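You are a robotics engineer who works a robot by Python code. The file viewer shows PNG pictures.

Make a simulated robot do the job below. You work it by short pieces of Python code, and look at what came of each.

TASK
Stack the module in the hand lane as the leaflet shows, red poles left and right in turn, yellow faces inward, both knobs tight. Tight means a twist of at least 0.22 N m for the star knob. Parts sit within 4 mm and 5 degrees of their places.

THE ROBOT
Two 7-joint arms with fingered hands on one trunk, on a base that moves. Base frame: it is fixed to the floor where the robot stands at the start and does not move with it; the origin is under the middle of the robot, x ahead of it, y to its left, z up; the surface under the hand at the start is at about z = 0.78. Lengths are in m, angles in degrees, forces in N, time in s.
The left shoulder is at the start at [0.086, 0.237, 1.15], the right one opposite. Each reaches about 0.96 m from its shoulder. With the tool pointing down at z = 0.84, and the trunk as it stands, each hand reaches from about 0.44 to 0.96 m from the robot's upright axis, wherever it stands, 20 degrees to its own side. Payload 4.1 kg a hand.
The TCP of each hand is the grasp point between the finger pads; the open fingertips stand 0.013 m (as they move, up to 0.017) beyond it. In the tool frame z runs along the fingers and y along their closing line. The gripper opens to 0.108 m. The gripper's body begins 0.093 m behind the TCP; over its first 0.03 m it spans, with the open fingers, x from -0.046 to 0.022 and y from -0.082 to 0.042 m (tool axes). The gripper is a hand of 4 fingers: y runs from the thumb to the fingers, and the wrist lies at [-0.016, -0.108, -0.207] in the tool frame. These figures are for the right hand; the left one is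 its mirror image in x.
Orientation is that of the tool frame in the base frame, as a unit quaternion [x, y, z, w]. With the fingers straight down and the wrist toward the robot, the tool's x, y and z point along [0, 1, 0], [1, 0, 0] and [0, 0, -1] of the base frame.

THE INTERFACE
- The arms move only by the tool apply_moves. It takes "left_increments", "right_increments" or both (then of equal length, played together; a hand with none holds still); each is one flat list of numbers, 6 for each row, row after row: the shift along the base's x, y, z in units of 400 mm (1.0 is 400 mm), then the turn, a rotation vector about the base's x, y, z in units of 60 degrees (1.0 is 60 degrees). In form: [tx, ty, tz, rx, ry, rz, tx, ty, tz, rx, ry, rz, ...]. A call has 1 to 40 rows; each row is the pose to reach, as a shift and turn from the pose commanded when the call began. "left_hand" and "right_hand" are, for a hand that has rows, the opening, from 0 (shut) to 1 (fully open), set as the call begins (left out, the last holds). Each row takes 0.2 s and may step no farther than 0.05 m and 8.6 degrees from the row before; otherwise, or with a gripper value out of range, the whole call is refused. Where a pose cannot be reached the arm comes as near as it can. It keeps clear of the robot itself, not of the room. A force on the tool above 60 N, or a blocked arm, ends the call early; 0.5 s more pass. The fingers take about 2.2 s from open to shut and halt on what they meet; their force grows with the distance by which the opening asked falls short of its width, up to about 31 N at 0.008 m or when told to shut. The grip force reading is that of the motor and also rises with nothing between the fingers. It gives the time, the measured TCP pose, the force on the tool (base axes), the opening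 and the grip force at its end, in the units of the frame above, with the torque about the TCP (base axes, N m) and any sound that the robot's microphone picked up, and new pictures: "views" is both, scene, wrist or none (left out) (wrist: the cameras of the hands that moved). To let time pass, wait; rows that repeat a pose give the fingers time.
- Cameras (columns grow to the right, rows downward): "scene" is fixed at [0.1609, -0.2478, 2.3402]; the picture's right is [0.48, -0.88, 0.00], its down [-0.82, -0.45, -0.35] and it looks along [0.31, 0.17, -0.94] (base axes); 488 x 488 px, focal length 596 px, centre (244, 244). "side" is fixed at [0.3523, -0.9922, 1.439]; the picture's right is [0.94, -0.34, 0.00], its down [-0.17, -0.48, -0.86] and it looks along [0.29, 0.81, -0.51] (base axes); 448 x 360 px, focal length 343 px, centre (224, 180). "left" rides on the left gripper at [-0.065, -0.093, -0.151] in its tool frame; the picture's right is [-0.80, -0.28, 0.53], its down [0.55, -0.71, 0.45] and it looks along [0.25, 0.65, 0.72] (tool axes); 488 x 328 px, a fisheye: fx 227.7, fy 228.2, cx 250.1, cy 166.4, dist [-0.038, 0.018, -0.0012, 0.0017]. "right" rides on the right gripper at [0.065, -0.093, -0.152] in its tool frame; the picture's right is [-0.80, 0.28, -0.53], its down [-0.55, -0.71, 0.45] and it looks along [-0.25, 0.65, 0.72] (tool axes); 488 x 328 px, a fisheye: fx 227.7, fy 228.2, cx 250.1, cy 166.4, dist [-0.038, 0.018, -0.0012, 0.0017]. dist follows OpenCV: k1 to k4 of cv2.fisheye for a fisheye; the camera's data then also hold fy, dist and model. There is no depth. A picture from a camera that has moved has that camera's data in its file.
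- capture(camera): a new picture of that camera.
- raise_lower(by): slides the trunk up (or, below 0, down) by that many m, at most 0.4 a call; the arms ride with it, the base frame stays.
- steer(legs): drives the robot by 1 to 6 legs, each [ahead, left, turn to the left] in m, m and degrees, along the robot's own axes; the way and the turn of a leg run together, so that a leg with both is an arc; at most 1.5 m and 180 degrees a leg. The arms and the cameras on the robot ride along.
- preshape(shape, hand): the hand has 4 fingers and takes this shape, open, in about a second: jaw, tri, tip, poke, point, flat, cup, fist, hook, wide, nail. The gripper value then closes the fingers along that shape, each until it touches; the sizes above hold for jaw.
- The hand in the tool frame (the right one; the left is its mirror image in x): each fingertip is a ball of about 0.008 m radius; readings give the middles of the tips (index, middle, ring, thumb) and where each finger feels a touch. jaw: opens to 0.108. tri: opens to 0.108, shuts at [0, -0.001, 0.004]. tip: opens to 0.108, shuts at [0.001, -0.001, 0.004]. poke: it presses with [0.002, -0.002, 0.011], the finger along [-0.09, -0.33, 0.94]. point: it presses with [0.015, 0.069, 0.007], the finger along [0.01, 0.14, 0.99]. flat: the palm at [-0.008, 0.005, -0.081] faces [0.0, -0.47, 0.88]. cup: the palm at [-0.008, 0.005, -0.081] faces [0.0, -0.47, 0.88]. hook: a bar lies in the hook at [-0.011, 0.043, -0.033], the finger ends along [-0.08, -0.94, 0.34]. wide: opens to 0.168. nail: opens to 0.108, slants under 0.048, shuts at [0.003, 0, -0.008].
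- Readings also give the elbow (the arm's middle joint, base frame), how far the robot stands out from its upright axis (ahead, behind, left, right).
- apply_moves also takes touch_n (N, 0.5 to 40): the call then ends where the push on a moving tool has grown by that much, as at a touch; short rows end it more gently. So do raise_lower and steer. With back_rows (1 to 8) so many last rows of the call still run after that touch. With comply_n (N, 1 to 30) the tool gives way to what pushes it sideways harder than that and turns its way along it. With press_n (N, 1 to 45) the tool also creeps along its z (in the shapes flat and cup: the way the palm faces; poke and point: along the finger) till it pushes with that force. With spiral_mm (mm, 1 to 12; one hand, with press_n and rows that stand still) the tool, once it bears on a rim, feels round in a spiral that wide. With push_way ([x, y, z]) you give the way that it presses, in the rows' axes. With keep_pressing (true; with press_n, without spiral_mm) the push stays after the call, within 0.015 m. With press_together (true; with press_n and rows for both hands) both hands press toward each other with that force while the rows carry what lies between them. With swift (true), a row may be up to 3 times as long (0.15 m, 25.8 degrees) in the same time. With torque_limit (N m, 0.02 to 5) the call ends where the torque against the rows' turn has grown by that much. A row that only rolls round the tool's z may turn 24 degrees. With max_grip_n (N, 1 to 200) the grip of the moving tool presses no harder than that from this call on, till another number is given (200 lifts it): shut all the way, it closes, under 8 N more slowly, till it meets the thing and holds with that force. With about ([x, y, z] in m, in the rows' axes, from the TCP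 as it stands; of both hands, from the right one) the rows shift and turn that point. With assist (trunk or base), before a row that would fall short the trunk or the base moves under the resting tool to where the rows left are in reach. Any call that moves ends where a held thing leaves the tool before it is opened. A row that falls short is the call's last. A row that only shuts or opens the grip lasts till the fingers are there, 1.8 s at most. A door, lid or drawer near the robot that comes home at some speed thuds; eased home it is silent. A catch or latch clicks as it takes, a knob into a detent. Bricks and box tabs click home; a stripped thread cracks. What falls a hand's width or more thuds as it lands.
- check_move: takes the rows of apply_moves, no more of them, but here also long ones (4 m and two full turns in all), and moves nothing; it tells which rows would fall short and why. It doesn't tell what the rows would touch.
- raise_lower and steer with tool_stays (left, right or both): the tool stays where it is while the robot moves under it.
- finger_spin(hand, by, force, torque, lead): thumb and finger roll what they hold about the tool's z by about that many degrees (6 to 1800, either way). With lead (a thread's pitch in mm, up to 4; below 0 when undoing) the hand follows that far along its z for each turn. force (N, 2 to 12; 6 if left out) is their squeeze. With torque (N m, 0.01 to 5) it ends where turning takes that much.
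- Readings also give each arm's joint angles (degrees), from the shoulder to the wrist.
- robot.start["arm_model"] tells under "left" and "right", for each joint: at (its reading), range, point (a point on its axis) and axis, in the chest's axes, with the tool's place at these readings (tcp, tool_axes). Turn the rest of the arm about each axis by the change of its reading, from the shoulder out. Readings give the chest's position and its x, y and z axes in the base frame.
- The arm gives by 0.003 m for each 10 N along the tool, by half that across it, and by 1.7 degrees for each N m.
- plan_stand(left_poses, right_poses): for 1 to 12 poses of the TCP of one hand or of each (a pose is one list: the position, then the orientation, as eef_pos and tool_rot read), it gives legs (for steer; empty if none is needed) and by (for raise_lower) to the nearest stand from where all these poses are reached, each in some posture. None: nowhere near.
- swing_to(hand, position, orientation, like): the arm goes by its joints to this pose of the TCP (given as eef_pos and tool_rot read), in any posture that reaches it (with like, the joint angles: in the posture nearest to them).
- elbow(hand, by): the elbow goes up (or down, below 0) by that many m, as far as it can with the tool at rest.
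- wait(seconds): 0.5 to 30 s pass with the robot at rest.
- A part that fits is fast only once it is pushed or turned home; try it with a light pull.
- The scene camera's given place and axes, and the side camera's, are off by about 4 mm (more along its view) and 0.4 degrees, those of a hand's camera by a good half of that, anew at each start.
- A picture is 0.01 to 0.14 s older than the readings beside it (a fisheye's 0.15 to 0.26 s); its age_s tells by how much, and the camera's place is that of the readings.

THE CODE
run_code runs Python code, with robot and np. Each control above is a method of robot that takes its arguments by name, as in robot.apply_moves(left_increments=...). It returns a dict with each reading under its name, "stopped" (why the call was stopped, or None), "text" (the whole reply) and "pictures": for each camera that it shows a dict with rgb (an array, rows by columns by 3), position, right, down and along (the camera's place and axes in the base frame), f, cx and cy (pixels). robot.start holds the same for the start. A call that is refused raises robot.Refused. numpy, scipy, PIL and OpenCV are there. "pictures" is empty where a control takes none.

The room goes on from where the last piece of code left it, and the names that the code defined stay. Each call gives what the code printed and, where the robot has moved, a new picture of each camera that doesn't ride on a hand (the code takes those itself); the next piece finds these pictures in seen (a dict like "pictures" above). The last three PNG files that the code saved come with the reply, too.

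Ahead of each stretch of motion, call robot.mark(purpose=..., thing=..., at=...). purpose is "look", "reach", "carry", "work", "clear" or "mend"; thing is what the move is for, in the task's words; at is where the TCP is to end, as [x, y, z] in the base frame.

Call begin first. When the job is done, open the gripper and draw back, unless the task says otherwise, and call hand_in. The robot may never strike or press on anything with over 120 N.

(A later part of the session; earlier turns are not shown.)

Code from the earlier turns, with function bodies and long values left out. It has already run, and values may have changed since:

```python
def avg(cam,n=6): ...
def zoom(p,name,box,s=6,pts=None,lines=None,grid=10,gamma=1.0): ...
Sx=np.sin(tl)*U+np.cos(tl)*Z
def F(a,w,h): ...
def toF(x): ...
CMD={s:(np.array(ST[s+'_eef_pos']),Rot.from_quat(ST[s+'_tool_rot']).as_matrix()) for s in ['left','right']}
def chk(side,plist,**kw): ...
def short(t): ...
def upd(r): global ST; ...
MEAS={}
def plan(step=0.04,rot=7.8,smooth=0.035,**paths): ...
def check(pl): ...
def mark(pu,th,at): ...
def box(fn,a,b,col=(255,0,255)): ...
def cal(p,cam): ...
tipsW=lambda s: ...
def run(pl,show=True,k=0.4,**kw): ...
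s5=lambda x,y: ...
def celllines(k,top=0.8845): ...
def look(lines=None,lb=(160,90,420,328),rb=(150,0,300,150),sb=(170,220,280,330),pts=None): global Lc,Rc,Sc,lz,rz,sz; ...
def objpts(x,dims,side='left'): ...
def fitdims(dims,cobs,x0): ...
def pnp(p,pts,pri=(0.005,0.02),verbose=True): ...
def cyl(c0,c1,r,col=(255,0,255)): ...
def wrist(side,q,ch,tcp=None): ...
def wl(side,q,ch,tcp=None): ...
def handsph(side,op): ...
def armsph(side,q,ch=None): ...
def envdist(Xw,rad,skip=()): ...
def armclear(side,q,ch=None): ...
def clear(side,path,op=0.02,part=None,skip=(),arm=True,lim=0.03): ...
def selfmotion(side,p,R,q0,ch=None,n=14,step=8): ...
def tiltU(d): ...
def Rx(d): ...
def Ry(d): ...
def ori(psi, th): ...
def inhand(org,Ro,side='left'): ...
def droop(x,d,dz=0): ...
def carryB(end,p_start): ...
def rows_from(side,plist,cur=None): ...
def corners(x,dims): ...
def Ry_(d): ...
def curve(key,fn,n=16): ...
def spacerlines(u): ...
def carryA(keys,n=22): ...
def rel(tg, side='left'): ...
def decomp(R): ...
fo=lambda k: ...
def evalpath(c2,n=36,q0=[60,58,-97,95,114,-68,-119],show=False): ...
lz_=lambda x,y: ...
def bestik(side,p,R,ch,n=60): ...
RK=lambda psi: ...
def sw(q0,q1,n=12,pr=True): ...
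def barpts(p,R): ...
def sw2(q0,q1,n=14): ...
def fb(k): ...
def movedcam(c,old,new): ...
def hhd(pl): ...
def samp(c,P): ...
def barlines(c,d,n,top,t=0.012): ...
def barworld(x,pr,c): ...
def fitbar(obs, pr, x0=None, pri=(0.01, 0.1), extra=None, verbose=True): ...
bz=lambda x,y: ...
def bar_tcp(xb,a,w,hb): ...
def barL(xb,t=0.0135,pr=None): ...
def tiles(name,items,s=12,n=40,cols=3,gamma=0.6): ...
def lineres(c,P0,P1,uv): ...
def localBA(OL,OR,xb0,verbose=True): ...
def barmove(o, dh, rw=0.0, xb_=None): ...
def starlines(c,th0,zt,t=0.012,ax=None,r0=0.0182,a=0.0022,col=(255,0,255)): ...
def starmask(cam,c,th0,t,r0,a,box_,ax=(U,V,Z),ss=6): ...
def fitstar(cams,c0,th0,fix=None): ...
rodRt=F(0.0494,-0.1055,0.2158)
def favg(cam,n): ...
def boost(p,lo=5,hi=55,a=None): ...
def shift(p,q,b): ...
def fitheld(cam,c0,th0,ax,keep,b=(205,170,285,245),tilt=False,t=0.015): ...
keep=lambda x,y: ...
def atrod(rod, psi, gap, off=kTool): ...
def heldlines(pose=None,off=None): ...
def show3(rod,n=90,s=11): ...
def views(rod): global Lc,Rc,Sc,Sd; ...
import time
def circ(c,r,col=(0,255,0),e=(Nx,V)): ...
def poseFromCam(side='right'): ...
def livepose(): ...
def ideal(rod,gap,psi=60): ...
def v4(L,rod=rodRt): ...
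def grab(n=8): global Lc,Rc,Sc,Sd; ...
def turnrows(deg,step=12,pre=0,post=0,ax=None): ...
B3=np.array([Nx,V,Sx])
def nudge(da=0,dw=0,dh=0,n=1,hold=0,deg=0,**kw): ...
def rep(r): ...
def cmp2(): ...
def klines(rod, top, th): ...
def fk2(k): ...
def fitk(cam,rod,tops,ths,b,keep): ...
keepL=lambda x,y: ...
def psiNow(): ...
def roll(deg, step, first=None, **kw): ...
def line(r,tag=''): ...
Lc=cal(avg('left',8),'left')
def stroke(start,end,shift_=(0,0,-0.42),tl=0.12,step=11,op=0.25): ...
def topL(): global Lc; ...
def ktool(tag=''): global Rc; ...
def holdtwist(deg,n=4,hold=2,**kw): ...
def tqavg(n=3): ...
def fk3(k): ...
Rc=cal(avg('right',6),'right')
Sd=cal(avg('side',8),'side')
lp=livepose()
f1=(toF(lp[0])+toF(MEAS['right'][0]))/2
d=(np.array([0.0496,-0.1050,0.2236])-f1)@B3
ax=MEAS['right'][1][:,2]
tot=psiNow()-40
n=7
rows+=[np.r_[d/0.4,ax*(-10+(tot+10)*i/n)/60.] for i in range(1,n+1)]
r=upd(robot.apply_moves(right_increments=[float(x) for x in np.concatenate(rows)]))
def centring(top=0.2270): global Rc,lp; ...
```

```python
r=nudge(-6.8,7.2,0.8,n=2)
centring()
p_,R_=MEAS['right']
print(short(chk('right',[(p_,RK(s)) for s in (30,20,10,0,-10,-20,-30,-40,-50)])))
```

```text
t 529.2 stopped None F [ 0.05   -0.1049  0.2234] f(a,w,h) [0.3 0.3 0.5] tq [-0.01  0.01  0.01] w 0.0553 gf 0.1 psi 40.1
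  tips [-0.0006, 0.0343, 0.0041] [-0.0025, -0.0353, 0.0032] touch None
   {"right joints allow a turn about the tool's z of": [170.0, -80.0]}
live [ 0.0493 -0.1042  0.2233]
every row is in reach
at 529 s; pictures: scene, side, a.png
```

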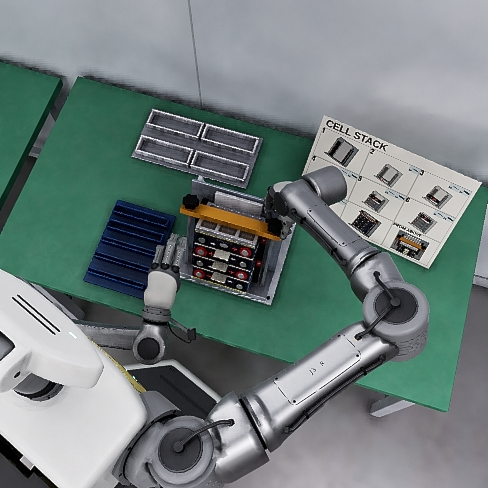

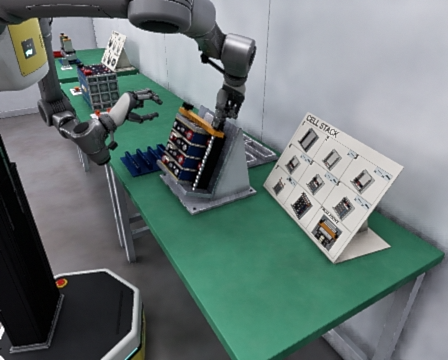

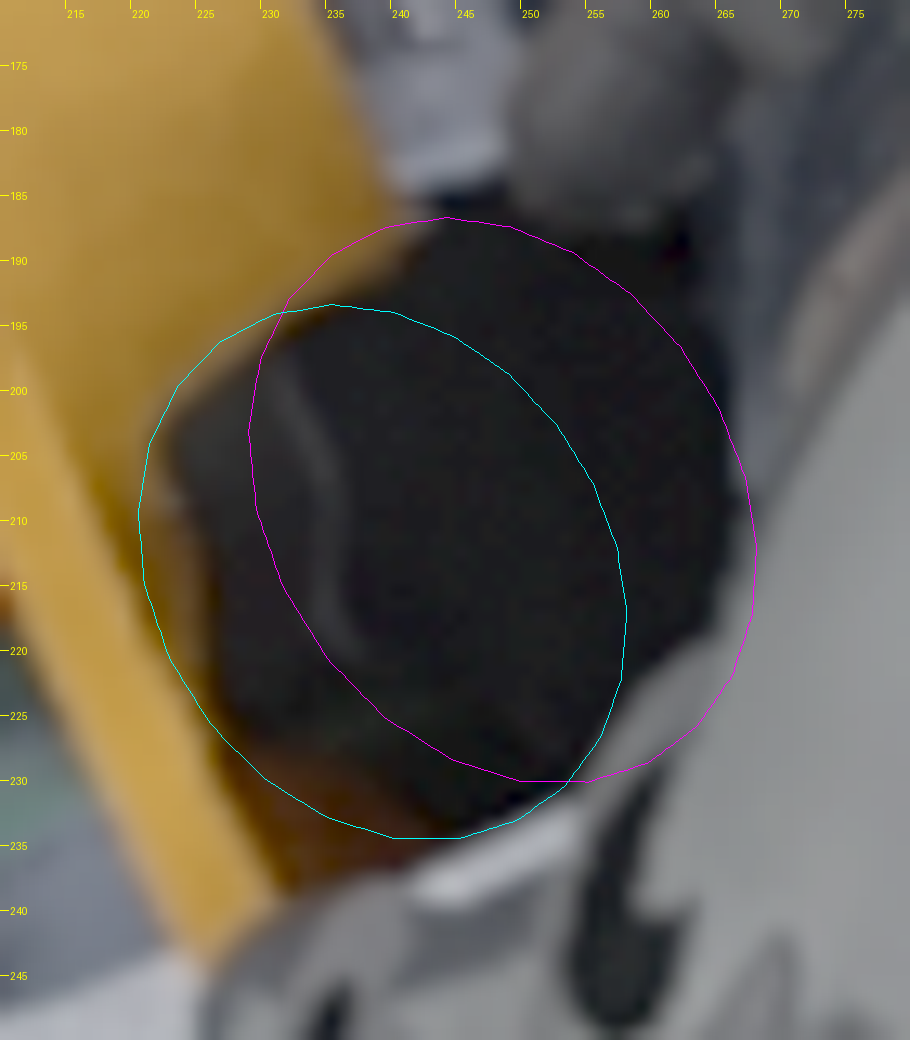

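```python
mark('work','first star knob',MEAS['right'][0])
R0_=Rc
ax=MEAS['right'][1][:,2];d=(np.array([-0.5,0.2,0.0])@B3)*0.001/0.4
rows=[np.r_[d,0,0,0]]+[np.r_[d,ax*20*i/8/60.] for i in range(1,9)];rows+=[rows[-1]]*2
r=upd(robot.apply_moves(right_increments=[float(x) for x in np.concatenate(rows)],right_hand=0.205,torque_limit=0.45));CMD['right']=MEAS['right'];line(r,'twist')
print(r['right_fingertips'][0],r['right_fingertips'][3])
time.sleep(0.3);Rc2=cal(avg('right',8),'right');topL()
tiles('a.png',[(R0_,243,208),(Rc2,243,208),(Lc,420,122)],s=10,n=64,cols=3,gamma=0.55)
```

```text
twist t 534.3 None F [  44.8 -112.7  224.6] psi 19.6 f [-4.1 -4.5  2.1] tq [ 0.03 -0.   -0.18] w 0.0364 gf 30.4 q6 -42.8 touch [[0.0183, 0.0134, 0.004], None, None, [0.0, -0.0186, 0.0036]] {}
[0.0198, 0.0181, 0.0035] [-0.0007, -0.0241, 0.0015]
   bar L [-0.58  0.46] R [-0.43 -0.13] ref [-0.75  0.35]
at 534 s; pictures: scene, side, a.png
```

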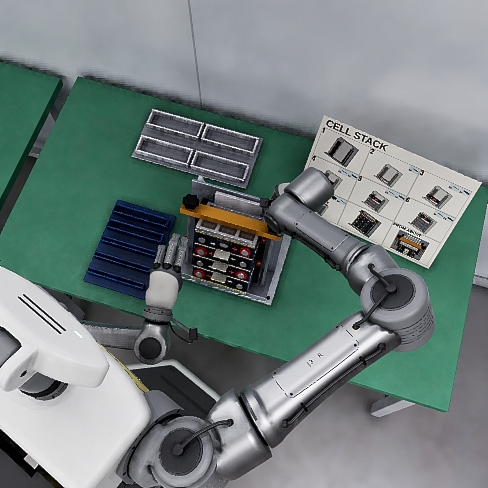

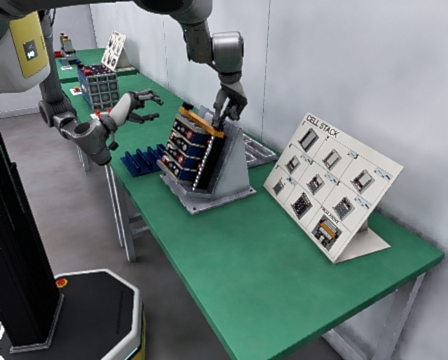

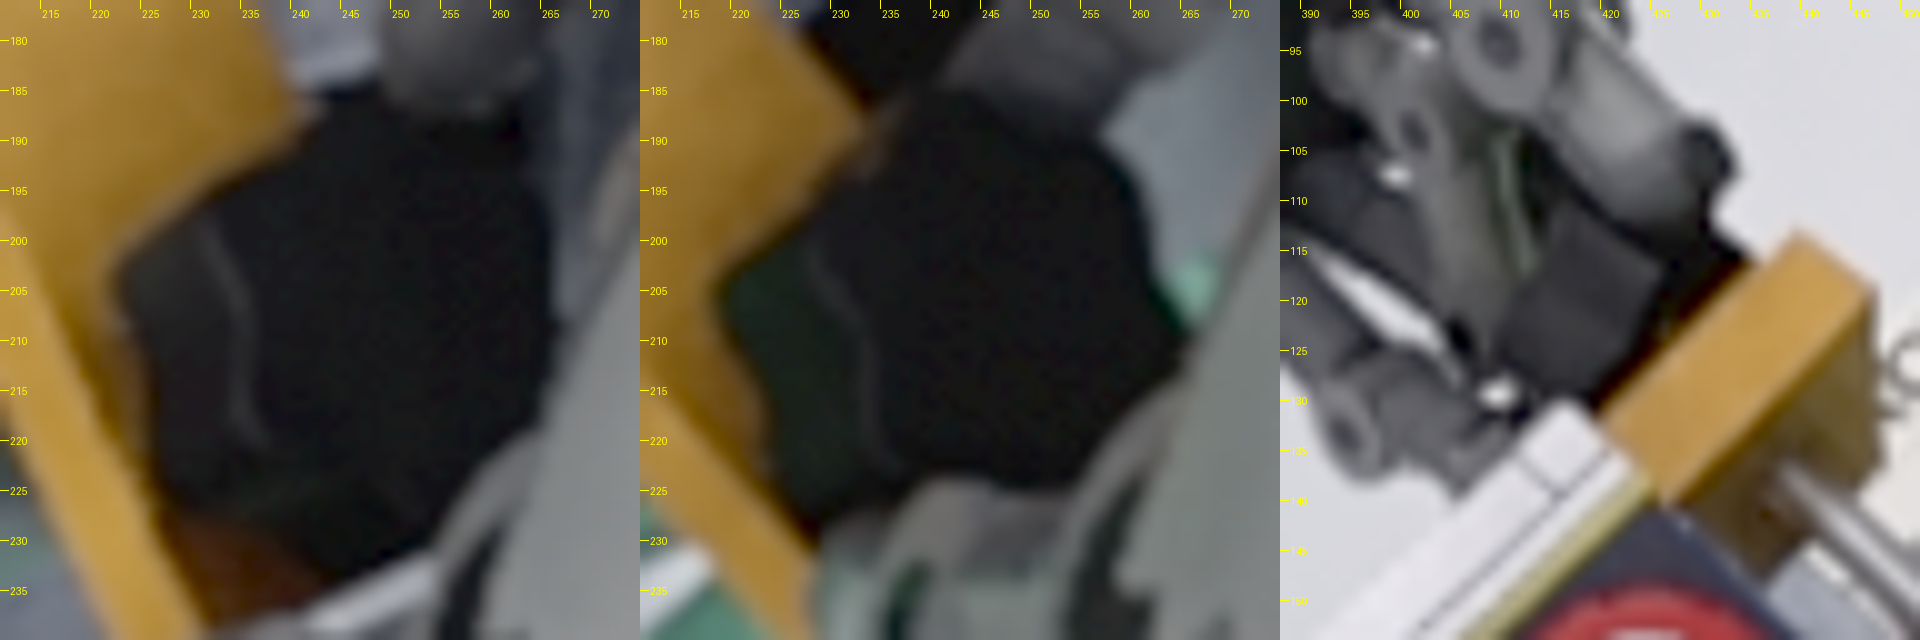

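```python
print(r['robot x, y, heading'],r['chest position'],r['chest axes'],r['right_joint angles'],r['right_ft_force'],r['right_mean force'])
for i in range(4):
    lp=livepose();print(toF(lp[0]))
r=upd(robot.wait(seconds=0.5));line(r,'wait');print(r['right_fingertips'][0],r['right_fingertips'][3],r['robot x, y, heading'],r['chest position'],r['right_joint angles'],B3@r['right_ft_force'])
lp=livepose();print(toF(lp[0]))
Rc3=cal(avg('right',4),'right');topL()
tiles('a.png',[(Rc2,243,208),(Rc3,243,208),(Lc,420,122)],s=10,n=64,cols=3,gamma=0.55)
```

```text
[0.0748, 0.0692, -9.9] [0.083, 0.0661, 1.3872] [[0.9853, -0.1708, -0.0063], [0.1709, 0.9853, 0.0021], [0.0059, -0.0032, 1.0]] [91.8, 40.1, -104.6, 102.0, 87.2, -42.8, 43.3] [8.7, -8.2, 0.7] [5.33, -3.57, 0.17]
[ 0.0452 -0.1133  0.2227]
[ 0.0452 -0.1133  0.2227]
[ 0.0452 -0.1133  0.2227]
[ 0.0452 -0.1133  0.2227]
wait t 534.8 None F [  49.5 -105.2  222.7] psi 20.3 f [-4.  -4.   1.6] tq [-0.    0.04  0.25] w 0.0273 gf 24.8 q6 -42.6 touch [[0.0017, 0.0182, 0.0039], None, None, [-0.0021, -0.0192, 0.0033]] {}
[0.0031, 0.0214, 0.0037] [-0.0008, -0.0237, 0.0035] [0.0746, 0.0695, -9.9] [0.0802, 0.069, 1.3876] [91.7, 40.0, -104.4, 102.1, 87.7, -42.6, 42.4] [-2.0878 -0.5709  1.2905]
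[ 0.0488 -0.1057  0.2238]
   bar L [0.56 0.35] R [0.1  0.06] ref [0.27 0.06]
at 535 s; pictures: scene, side, a.png
```

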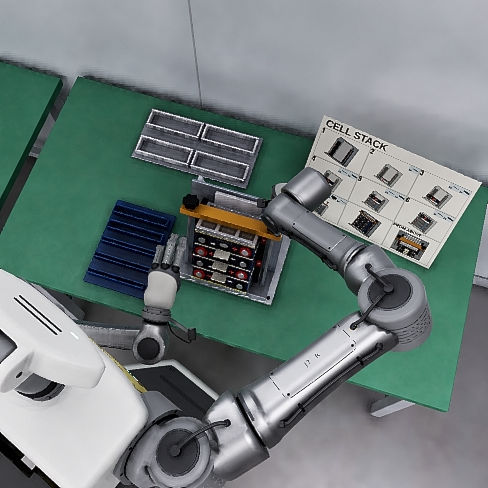

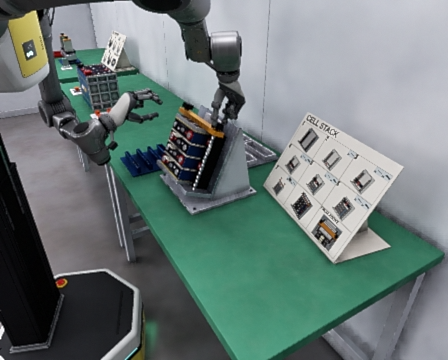

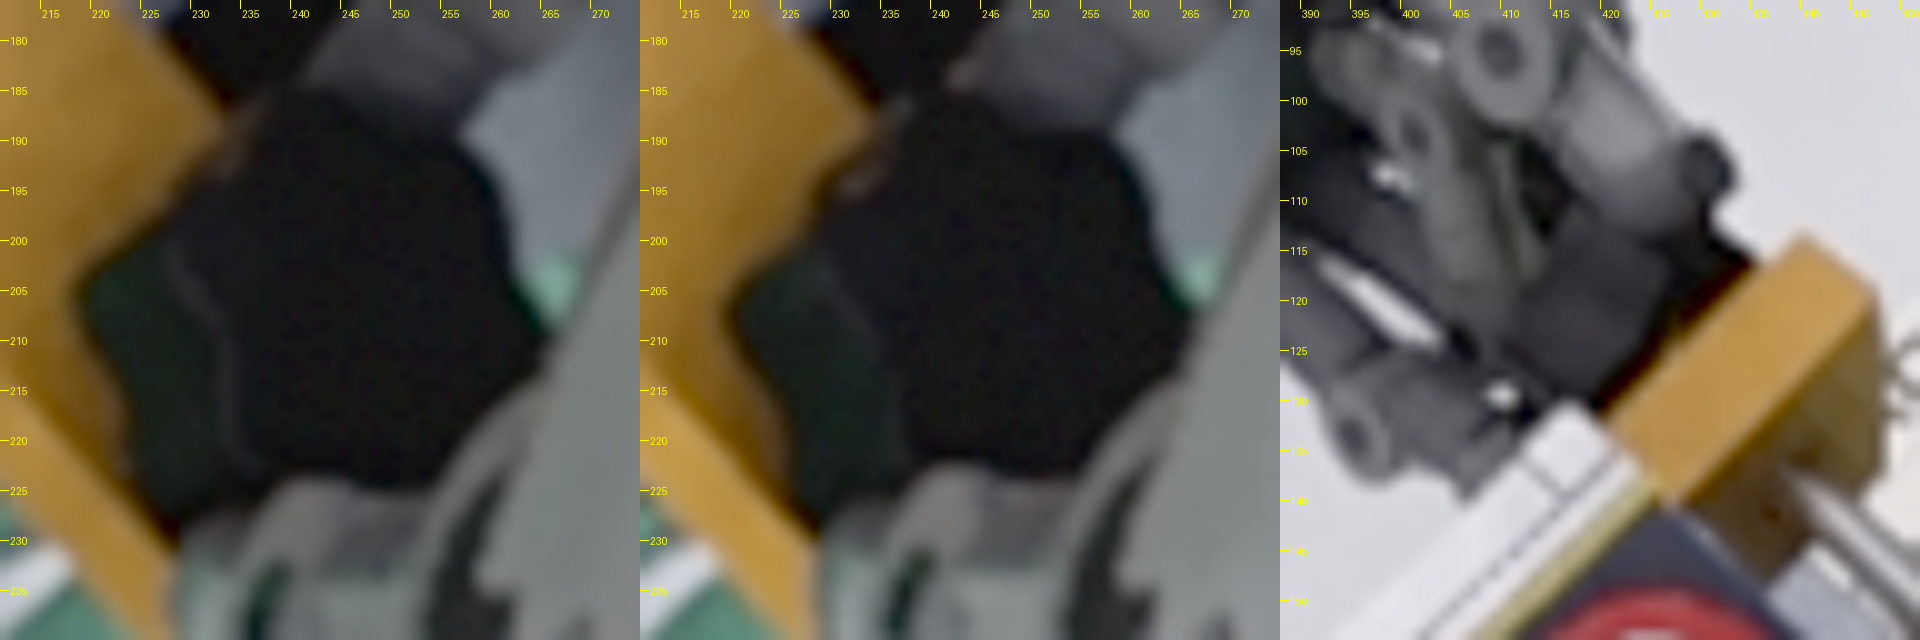

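```python
for i in range(3):
    r=upd(robot.wait(seconds=0.5))
    print(r['time_s'],(toF(r['right_eef_pos'])*1000).round(1),'f',(B3@r['right_ft_force']).round(1),'mean',(B3@r['right_mean force']).round(1),'tq',(B3@r['right_ft_torque']).round(2),r['right_fingertips'][0],r['chest position'],r['right_grip_force'])
    if np.linalg.norm(r['right_ft_force'])>18:
        r=upd(robot.apply_moves(right_increments=[0.0]*6,right_hand=0.48));line(r,'open');break
```

```text
535.3 [  50.  -104.5  222. ] f [-2.4  1.9  1.9] mean [-2.6 -1.2  1.3] tq [0.07 0.03 0.22] [-0.0013, 0.0209, 0.0046] [0.0801, 0.0692, 1.3875] 24.1
535.8 [  48.7 -106.4  223.1] f [-3.1 -2.8  1.5] mean [-2.9 -1.5  1.1] tq [ 0.01 -0.04 -0.16] [0.0043, 0.0216, 0.005] [0.0803, 0.069, 1.3875] 30.5
536.3 [  49.1 -106.4  223. ] f [-3.5 -2.4  0.8] mean [-2.7 -2.2  1.1] tq [-0.01 -0.06 -0.16] [0.0038, 0.0217, 0.0043] [0.08, 0.069, 1.3875] 29.0
at 536 s; pictures: scene, side
```

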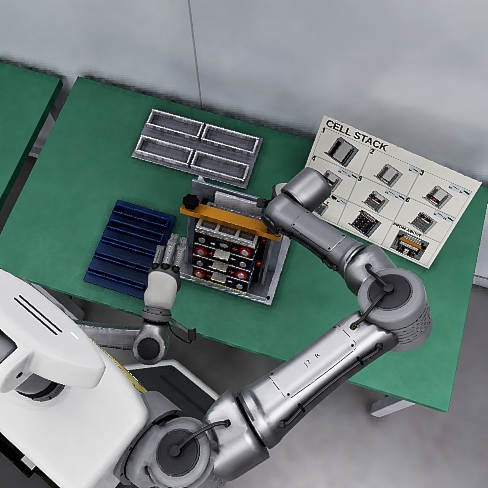

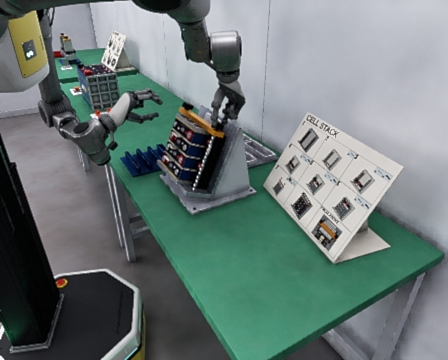

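```python
mark('mend','first star knob',F(0.0495,-0.1045,0.2235))
r=roll(psiNow()-55,9,first=(0,0,0),right_hand=0.45);line(r,'back');print(r['chest position'],r['right_joint angles'])
r=upd(robot.wait(seconds=0.5));line(r)
centring();topL()
print('right knob',fitk(Lc,rodRt,np.arange(0.225,0.230,0.0004),range(0,60,3),(402,103,438,138),lambda x,y:(y<116)&(x>420)&(x<432)))
tiles('b.png',[(Lc,420,122),(Lc,297,226)],s=12,n=64,cols=2,gamma=0.55)
```

```text
back t 538.6 None F [  49.4 -105.2  223.3] psi 55.5 f [-0.9 -0.9 -0.8] tq [0.   0.01 0.03] w 0.0488 gf 0.0 q6 -55.1 touch None {}
[0.0797, 0.0694, 1.3875] [80.8, 38.5, -86.3, 87.6, 114.6, -55.1, -16.2]
 t 539.1 None F [  49.8 -104.9  223.9] psi 55.4 f [-0.1  0.2 -0. ] tq [ 0.04 -0.02 -0.04] w 0.0488 gf 0.0 q6 -55.2 touch None {}
live [ 0.0497 -0.1045  0.223 ]
   bar L [-0.12  0.4 ] R [-0.05  0.08] ref [-0.14  0.39]
right knob (np.float64(16.04588335781753), np.float64(0.2286000000000001), 33)
at 539 s; pictures: scene, side, a.png, b.png
```

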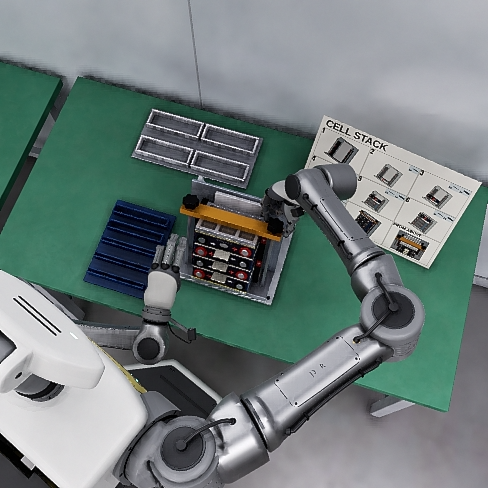

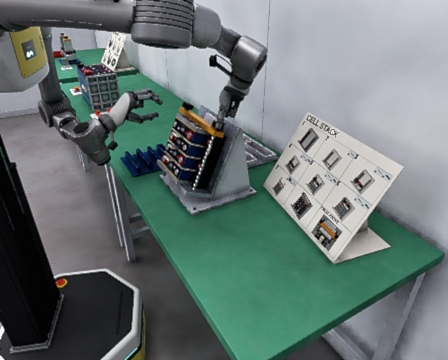

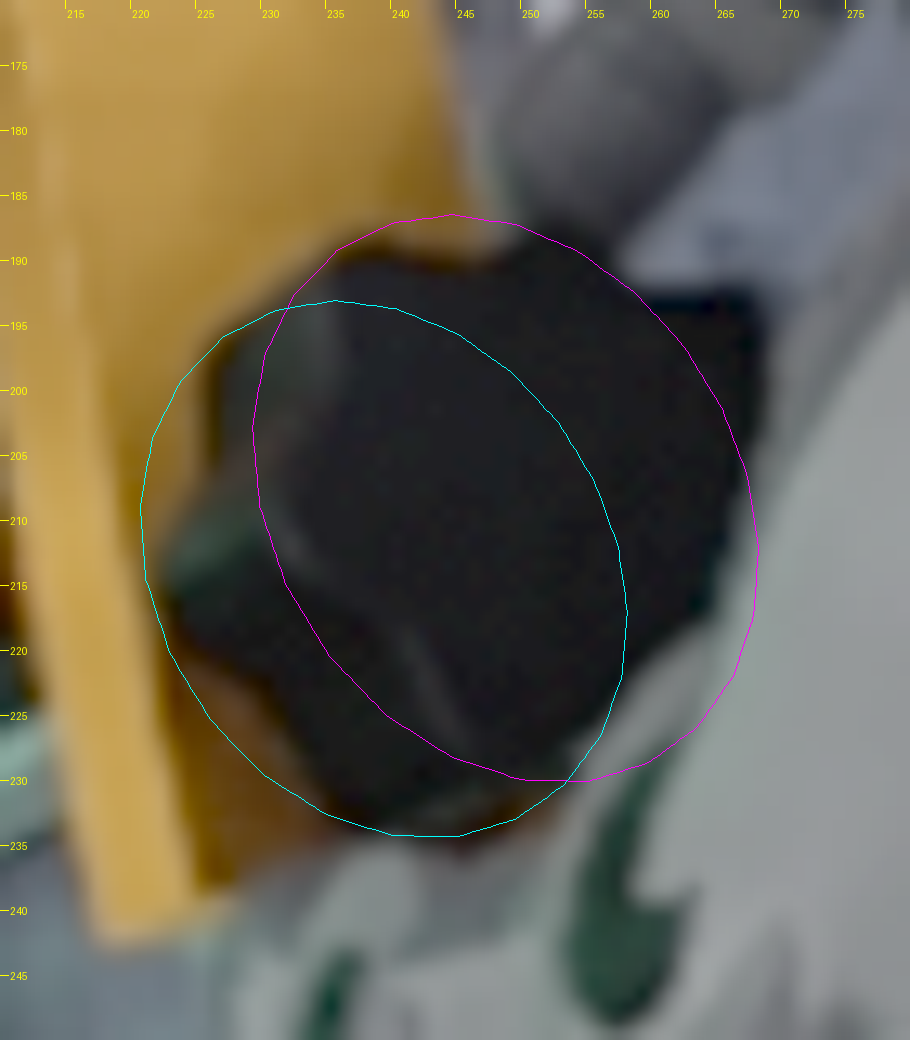

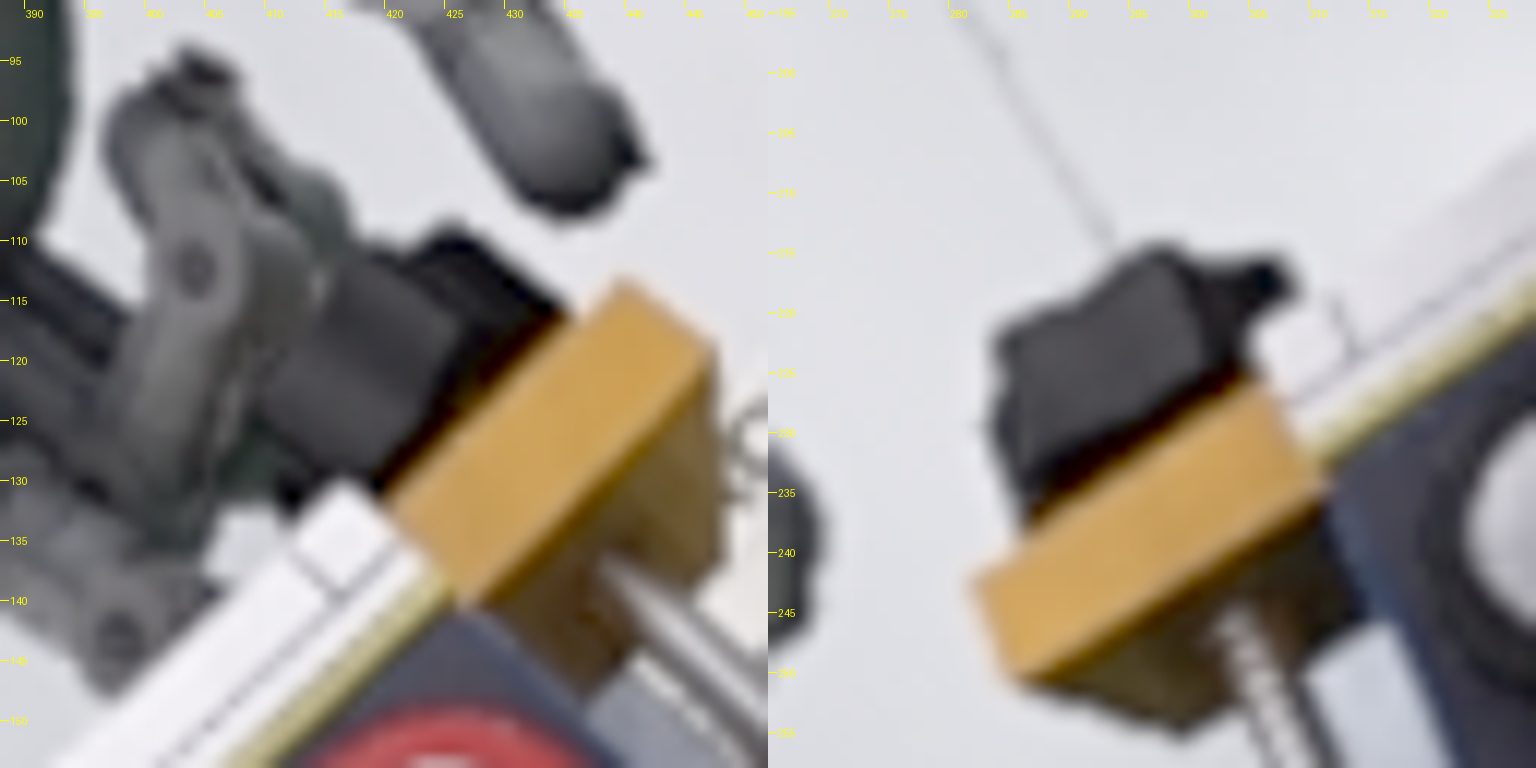

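```python
mark('work','first star knob',MEAS['right'][0])
R0_=Rc
ax=MEAS['right'][1][:,2];d=(np.array([-0.2,-0.2,0.0])@B3)*0.001/0.4
rows=[np.r_[d,0,0,0]]*2+[np.r_[d,ax*20*i/8/60.] for i in range(1,9)];rows+=[rows[-1]]*2
r=upd(robot.apply_moves(right_increments=[float(x) for x in np.concatenate(rows)],right_hand=0.245,torque_limit=0.45));CMD['right']=MEAS['right'];line(r,'twist')
def samp(n=2):
    for i in range(n):
        r=upd(robot.wait(seconds=0.5))
        print('  ',r['time_s'],(toF(r['right_eef_pos'])*1000).round(1),'f',(B3@r['right_ft_force']).round(1),'mean',(B3@r['right_mean force']).round(1),'tq',(B3@r['right_ft_torque']).round(2),r['right_fingertips'][0],r['right_grip_force'])
print(r['right_fingertips'][0],r['right_fingertips'][3])
samp(2)
Rc2=cal(avg('right',8),'right');topL()
tiles('a.png',[(R0_,243,208),(Rc2,243,208),(Lc,420,122)],s=10,n=64,cols=3,gamma=0.55)
```

```text
twist t 543.4 None F [  48.5 -105.2  223.1] psi 35.9 f [-1.8  2.1  0.9] tq [-0.03  0.02  0.23] w 0.0296 gf 16.1 q6 -44.3 touch [[0.0013, 0.0178, 0.0042], None, None, [-0.0009, -0.0191, 0.0031]] {}
[0.0011, 0.0219, 0.0041] [-0.0017, -0.0252, 0.0036]
   543.9 [  48.6 -105.   223. ] f [-2.6  1.9  1.8] mean [-1.6  2.   0.6] tq [0.01 0.02 0.27] [-0.0002, 0.0222, 0.0041] 13.1
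   544.4 [  48.7 -105.5  223.2] f [-0.9  2.9  1. ] mean [-1.1  1.4  1. ] tq [-0.04 -0.02  0.17] [0.0001, 0.0224, 0.005] 12.7
   bar L [-0.16  0.25] R [-0.05 -0.18] ref [-0.28  0.14]
at 544 s; pictures: scene, side, a.png
```

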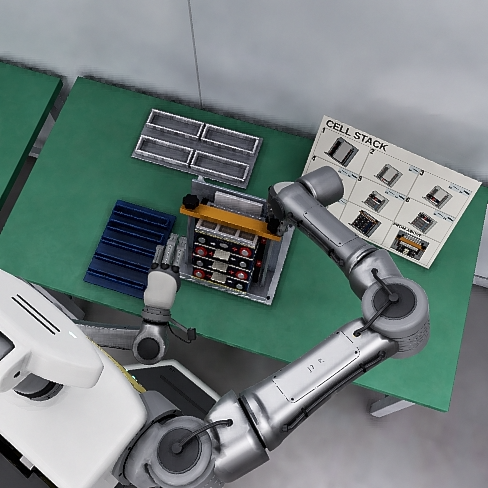

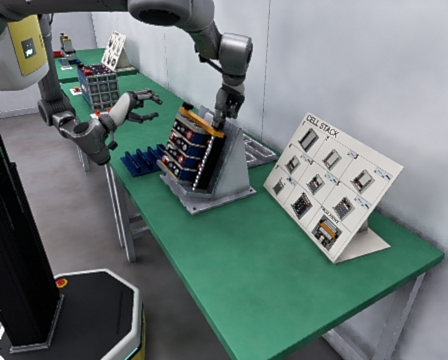

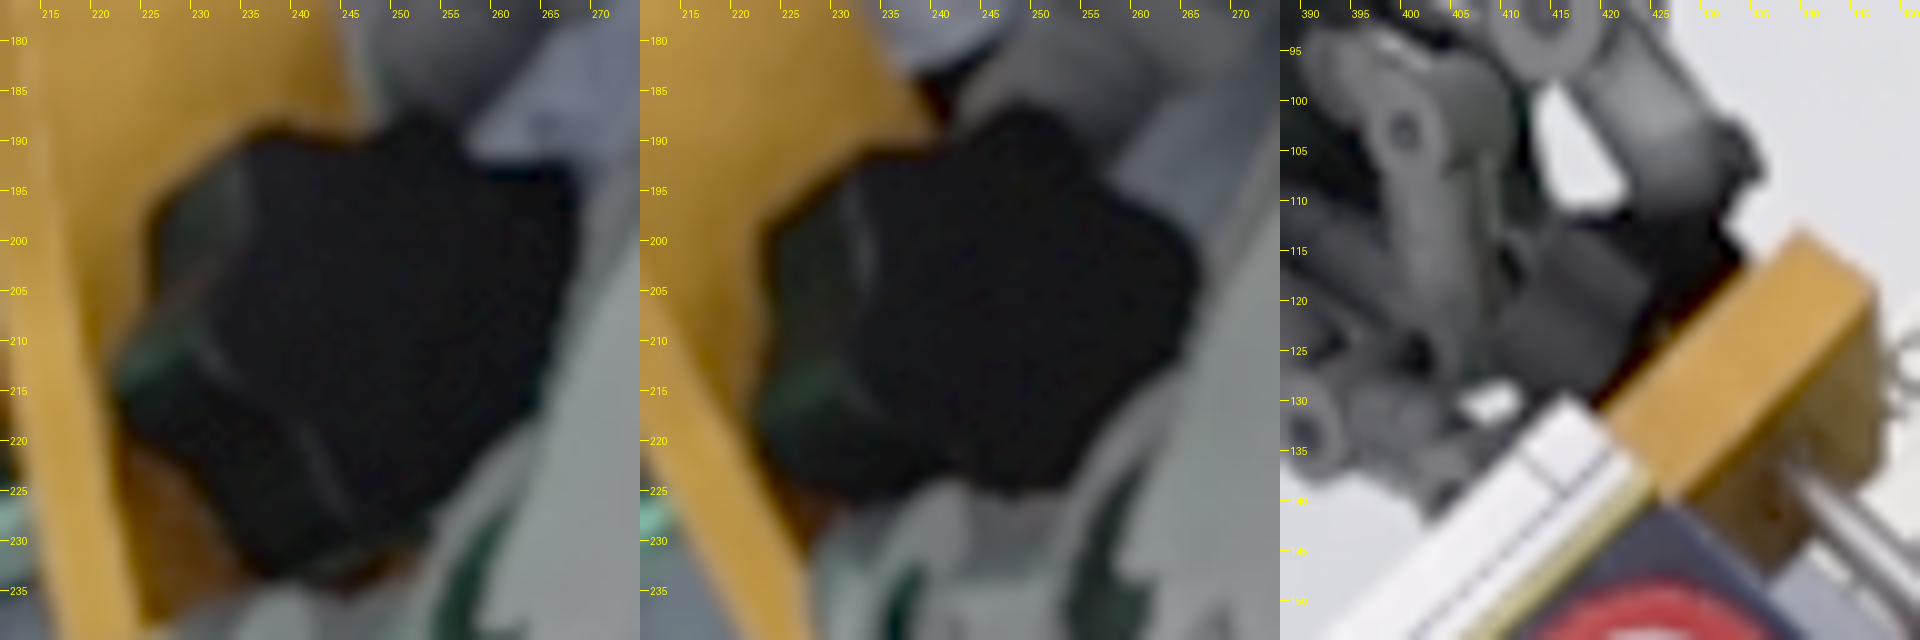

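```python
R0_=Rc2
ax=MEAS['right'][1][:,2];d=(np.array([-0.2,0.2,0.0])@B3)*0.001/0.4
rows=[np.r_[d,ax*35*i/14/60.] for i in range(1,15)];rows+=[rows[-1]]*2
r=upd(robot.apply_moves(right_increments=[float(x) for x in np.concatenate(rows)],right_hand=0.21,max_grip_n=20,torque_limit=0.28));CMD['right']=MEAS['right'];line(r,'twist')
print(r['right_fingertips'][0],r['right_fingertips'][3])
samp(3)
Rc2=cal(avg('right',8),'right');topL()
tiles('a.png',[(R0_,243,208),(Rc2,243,208),(Lc,420,122)],s=10,n=64,cols=3,gamma=0.55)
```

```text
twist t 548.1 None F [  48.4 -106.3  223.8] psi 0.8 f [-0.2 -2.5  0.3] tq [ 0.01 -0.05  0.36] w 0.0289 gf 20.2 q6 -48.0 touch [[0.0024, 0.0176, 0.0039], None, None, [-0.0007, -0.0193, 0.0032]] {}
[0.0013, 0.0222, 0.0045] [-0.0022, -0.026, 0.004]
   548.6 [  48.4 -106.2  223.8] f [ 0.  -2.7  1.2] mean [-0.4 -2.8  0.2] tq [-0.01 -0.05  0.3 ] [0.0013, 0.0222, 0.0045] 19.7
   549.1 [  48.4 -106.2  223.8] f [-0.4 -3.7  0.3] mean [-0.6 -2.9  0.2] tq [-0.    0.    0.36] [0.0013, 0.0222, 0.0045] 20.1
   549.7 [  48.4 -106.3  223.7] f [-0.8 -2.3  0.7] mean [-0.4 -2.6  0.5] tq [ 0.03 -0.04  0.35] [0.0013, 0.0222, 0.0045] 19.9
   bar L [-0.56  0.54] R [-0.4   0.18] ref [-0.64  0.4 ]
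at 550 s; pictures: scene, side, a.png
```

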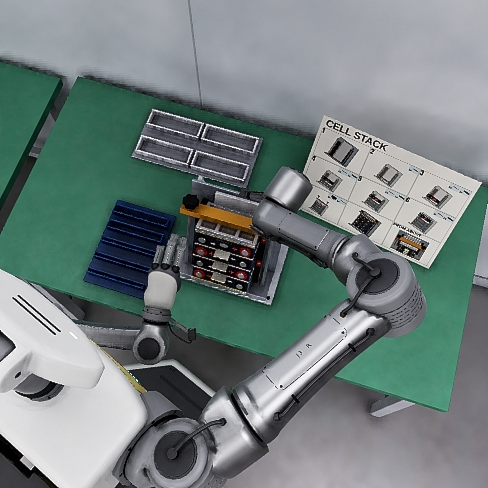

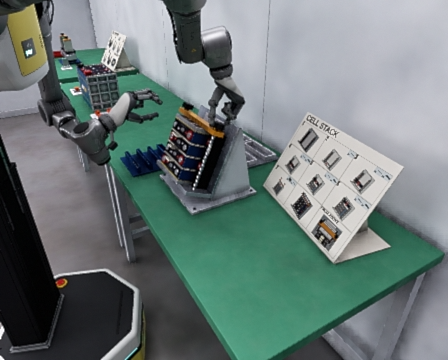

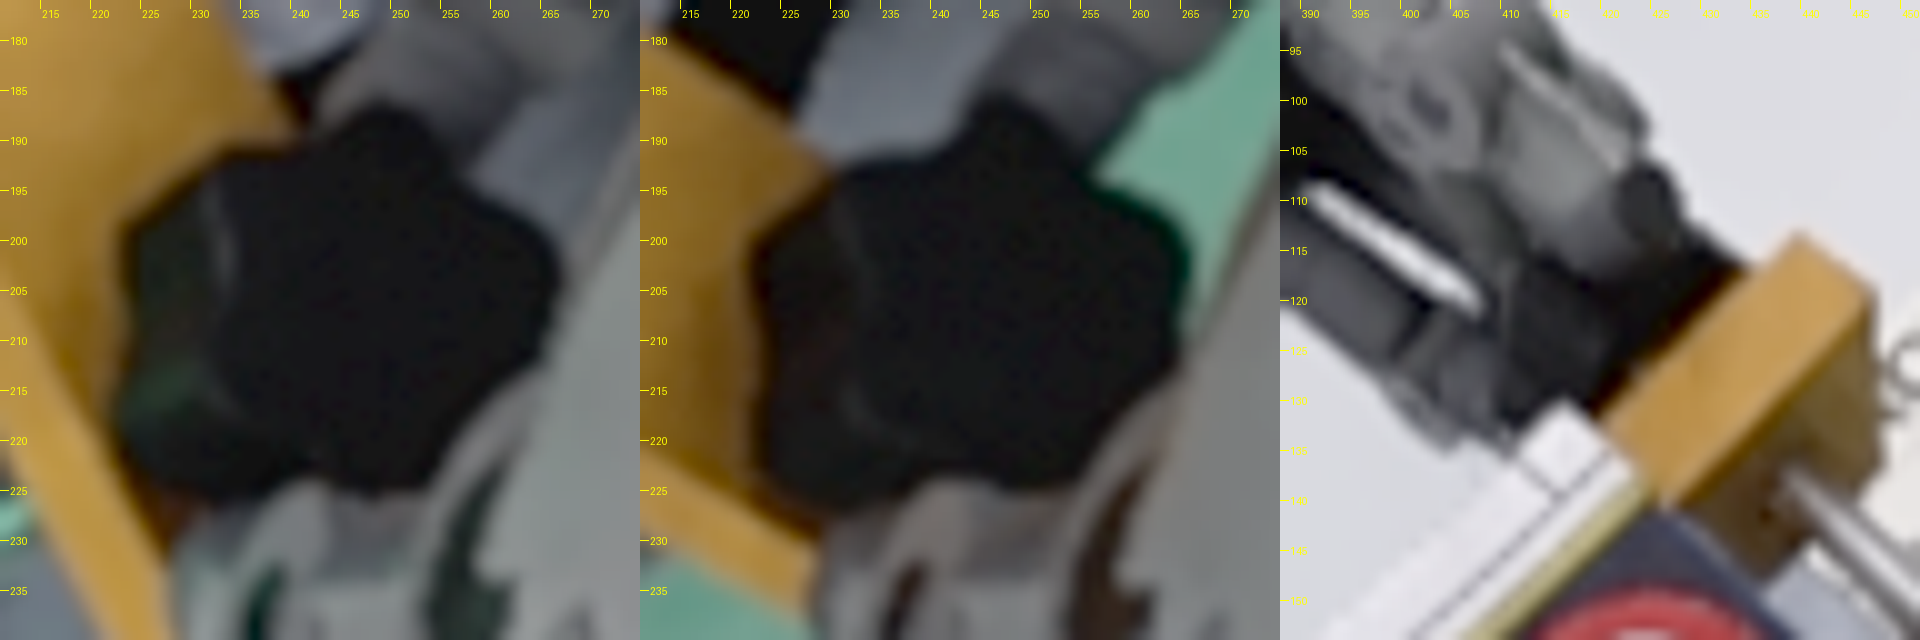

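```python
r=upd(robot.apply_moves(right_increments=[0.0]*6,right_hand=0.47));line(r,'open');CMD['right']=MEAS['right']
f0=toF(MEAS['right'][0]);ps=psiNow()
keys=[[f0[0],f0[1],f0[2],ps],[f0[0]+0.001,f0[1]+0.001,0.255,ps+2],[0.056,-0.06,0.277,ps+12],[0.056,0.06,0.277,38],[0.0498,0.1045,0.255,44],[0.0495,0.1052,0.2235,45]]
path=curve(keys,fk3,20)
print(clear('right',path,0.051,lim=0.02))
pl=plan(right=path,step=0.022,smooth=0.006);print(len(pl['right']),check(pl))
mark('reach','second star knob',path[-1][0])
r=run(pl,k=0,show=False);line(r)
centring();topL()
tiles('b.png',[(Lc,420,122),(Lc,297,226)],s=12,n=64,cols=2,gamma=0.55)
```

```text
open t 551.3 None F [  48.3 -104.6  223.7] psi 0.3 f [ 0.2 -0.6 -0.1] tq [0.   0.03 0.02] w 0.0512 gf 0.0 q6 -48.2 touch None {}
{'hand-back': (10.0, 0.0), 'hand-gusL3': (12.2, 0.99), 'hand-gusR3': (7.5, 0.01), 'hand-barS': (8.7, 1.0), 'hand-knobR': (4.7, 0.0), 'hand-knobL': (-2.4, 1.0), 'q_end': [87.0, 18.0, -91.0, 88.0, 97.0, -48.0, 23.0], 'minmargin': 38}
15 every row is in reach
 t 554.8 None F [ 49.1 105.8 224. ] psi 44.9 f [0.4 0.3 0.5] tq [-0.01 -0.01  0.02] w 0.0511 gf 0.0 q6 -44.9 touch None {}
live [0.0507 0.1049 0.2226]
   bar L [-0.25 -0.11] R [ 0.03 -0.35] ref [-0.11  0.01]
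at 555 s; pictures: scene, side, a.png, b.png
```

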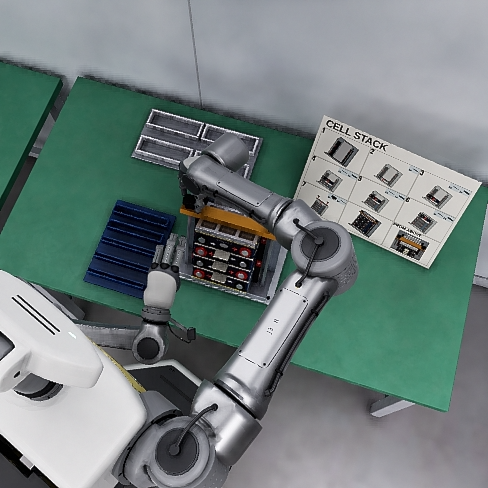

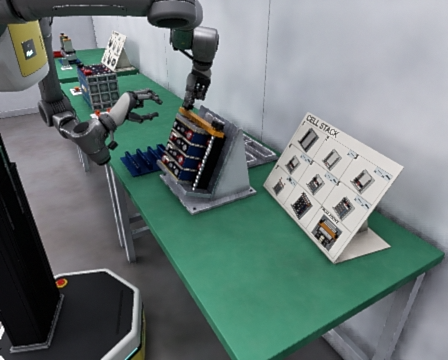

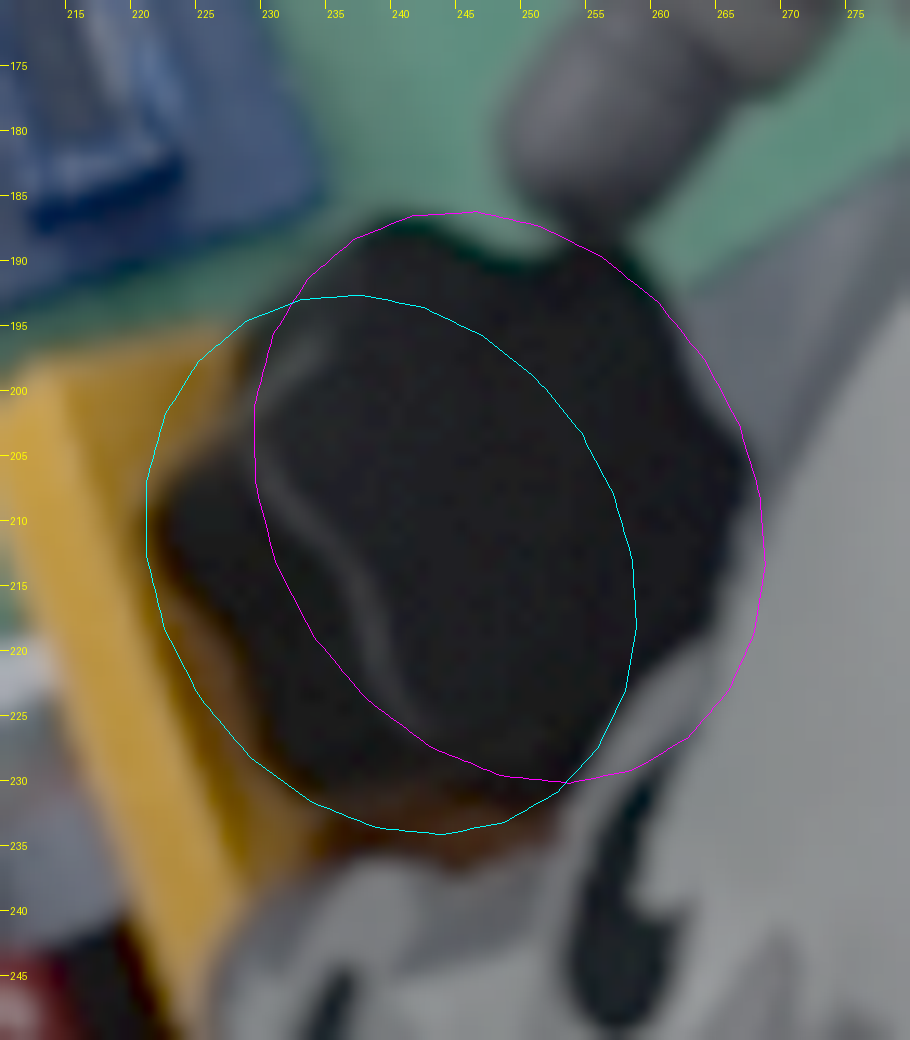

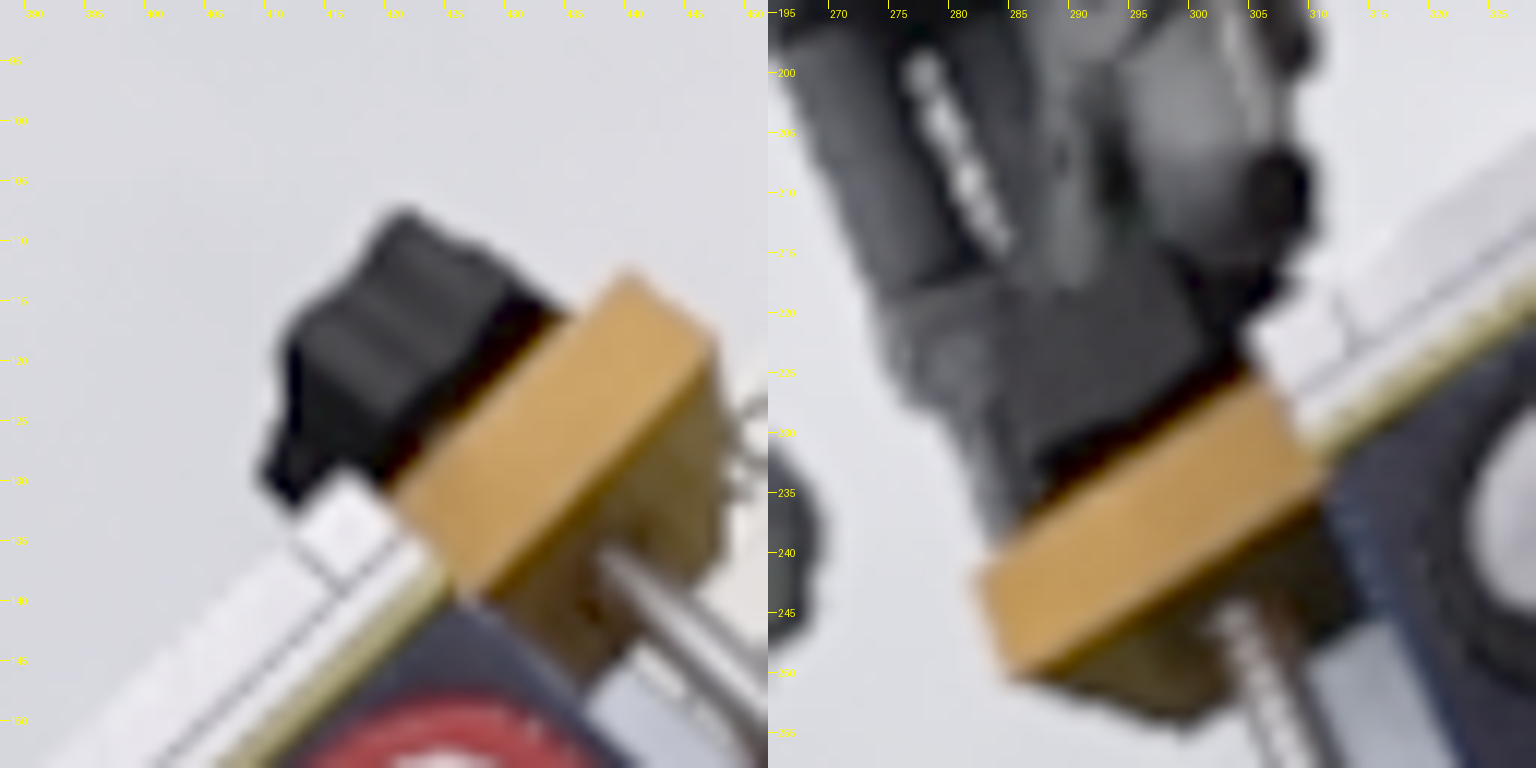

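```python
mark('work','second star knob',MEAS['right'][0])
R0_=Rc
ax=MEAS['right'][1][:,2];d=np.zeros(3)
rows=[np.r_[d,0,0,0]]*3+[np.r_[d,ax*12*i/6/60.] for i in range(1,7)];rows+=[rows[-1]]*2
r=upd(robot.apply_moves(right_increments=[float(x) for x in np.concatenate(rows)],right_hand=0.21,max_grip_n=20,torque_limit=0.5));CMD['right']=MEAS['right'];line(r,'twist')
print(r['right_fingertips'][0],r['right_fingertips'][3])
samp(3)
Rc2=cal(avg('right',8),'right');topL()
tiles('a.png',[(R0_,243,208),(Rc2,243,208),(Lc,297,226)],s=10,n=64,cols=3,gamma=0.55)
```

```text
twist t 559.3 None F [ 48.8 104.7 223.1] psi 33.2 f [-2.5  1.4  1.2] tq [-0.   -0.05  0.29] w 0.0287 gf 20.1 q6 -43.5 touch [[0.0005, 0.0184, 0.0042], None, None, [-0.0017, -0.0209, 0.003]] {}
[-0.0002, 0.0215, 0.0041] [-0.0023, -0.025, 0.0032]
   559.8 [ 48.9 104.7 223. ] f [-2.8  0.8  1.6] mean [-2.7  1.2  1.3] tq [-0.02 -0.06  0.27] [-0.0002, 0.0215, 0.0041] 20.6
   560.3 [ 48.9 104.7 223. ] f [-2.5  1.6  1.3] mean [-2.4  1.4  1.2] tq [-0.07 -0.06  0.26] [-0.0002, 0.0215, 0.0041] 20.1
   560.8 [ 48.9 104.7 223. ] f [-2.5  0.8  1.2] mean [-2.7  0.8  1.5] tq [-0.02 -0.06  0.3 ] [-0.0002, 0.0215, 0.0041] 20.5
   bar L [ 0.03 -0.25] R [ 0.38 -0.4 ] ref [ 0.34 -0.27]
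at 561 s; pictures: scene, side, a.png
```

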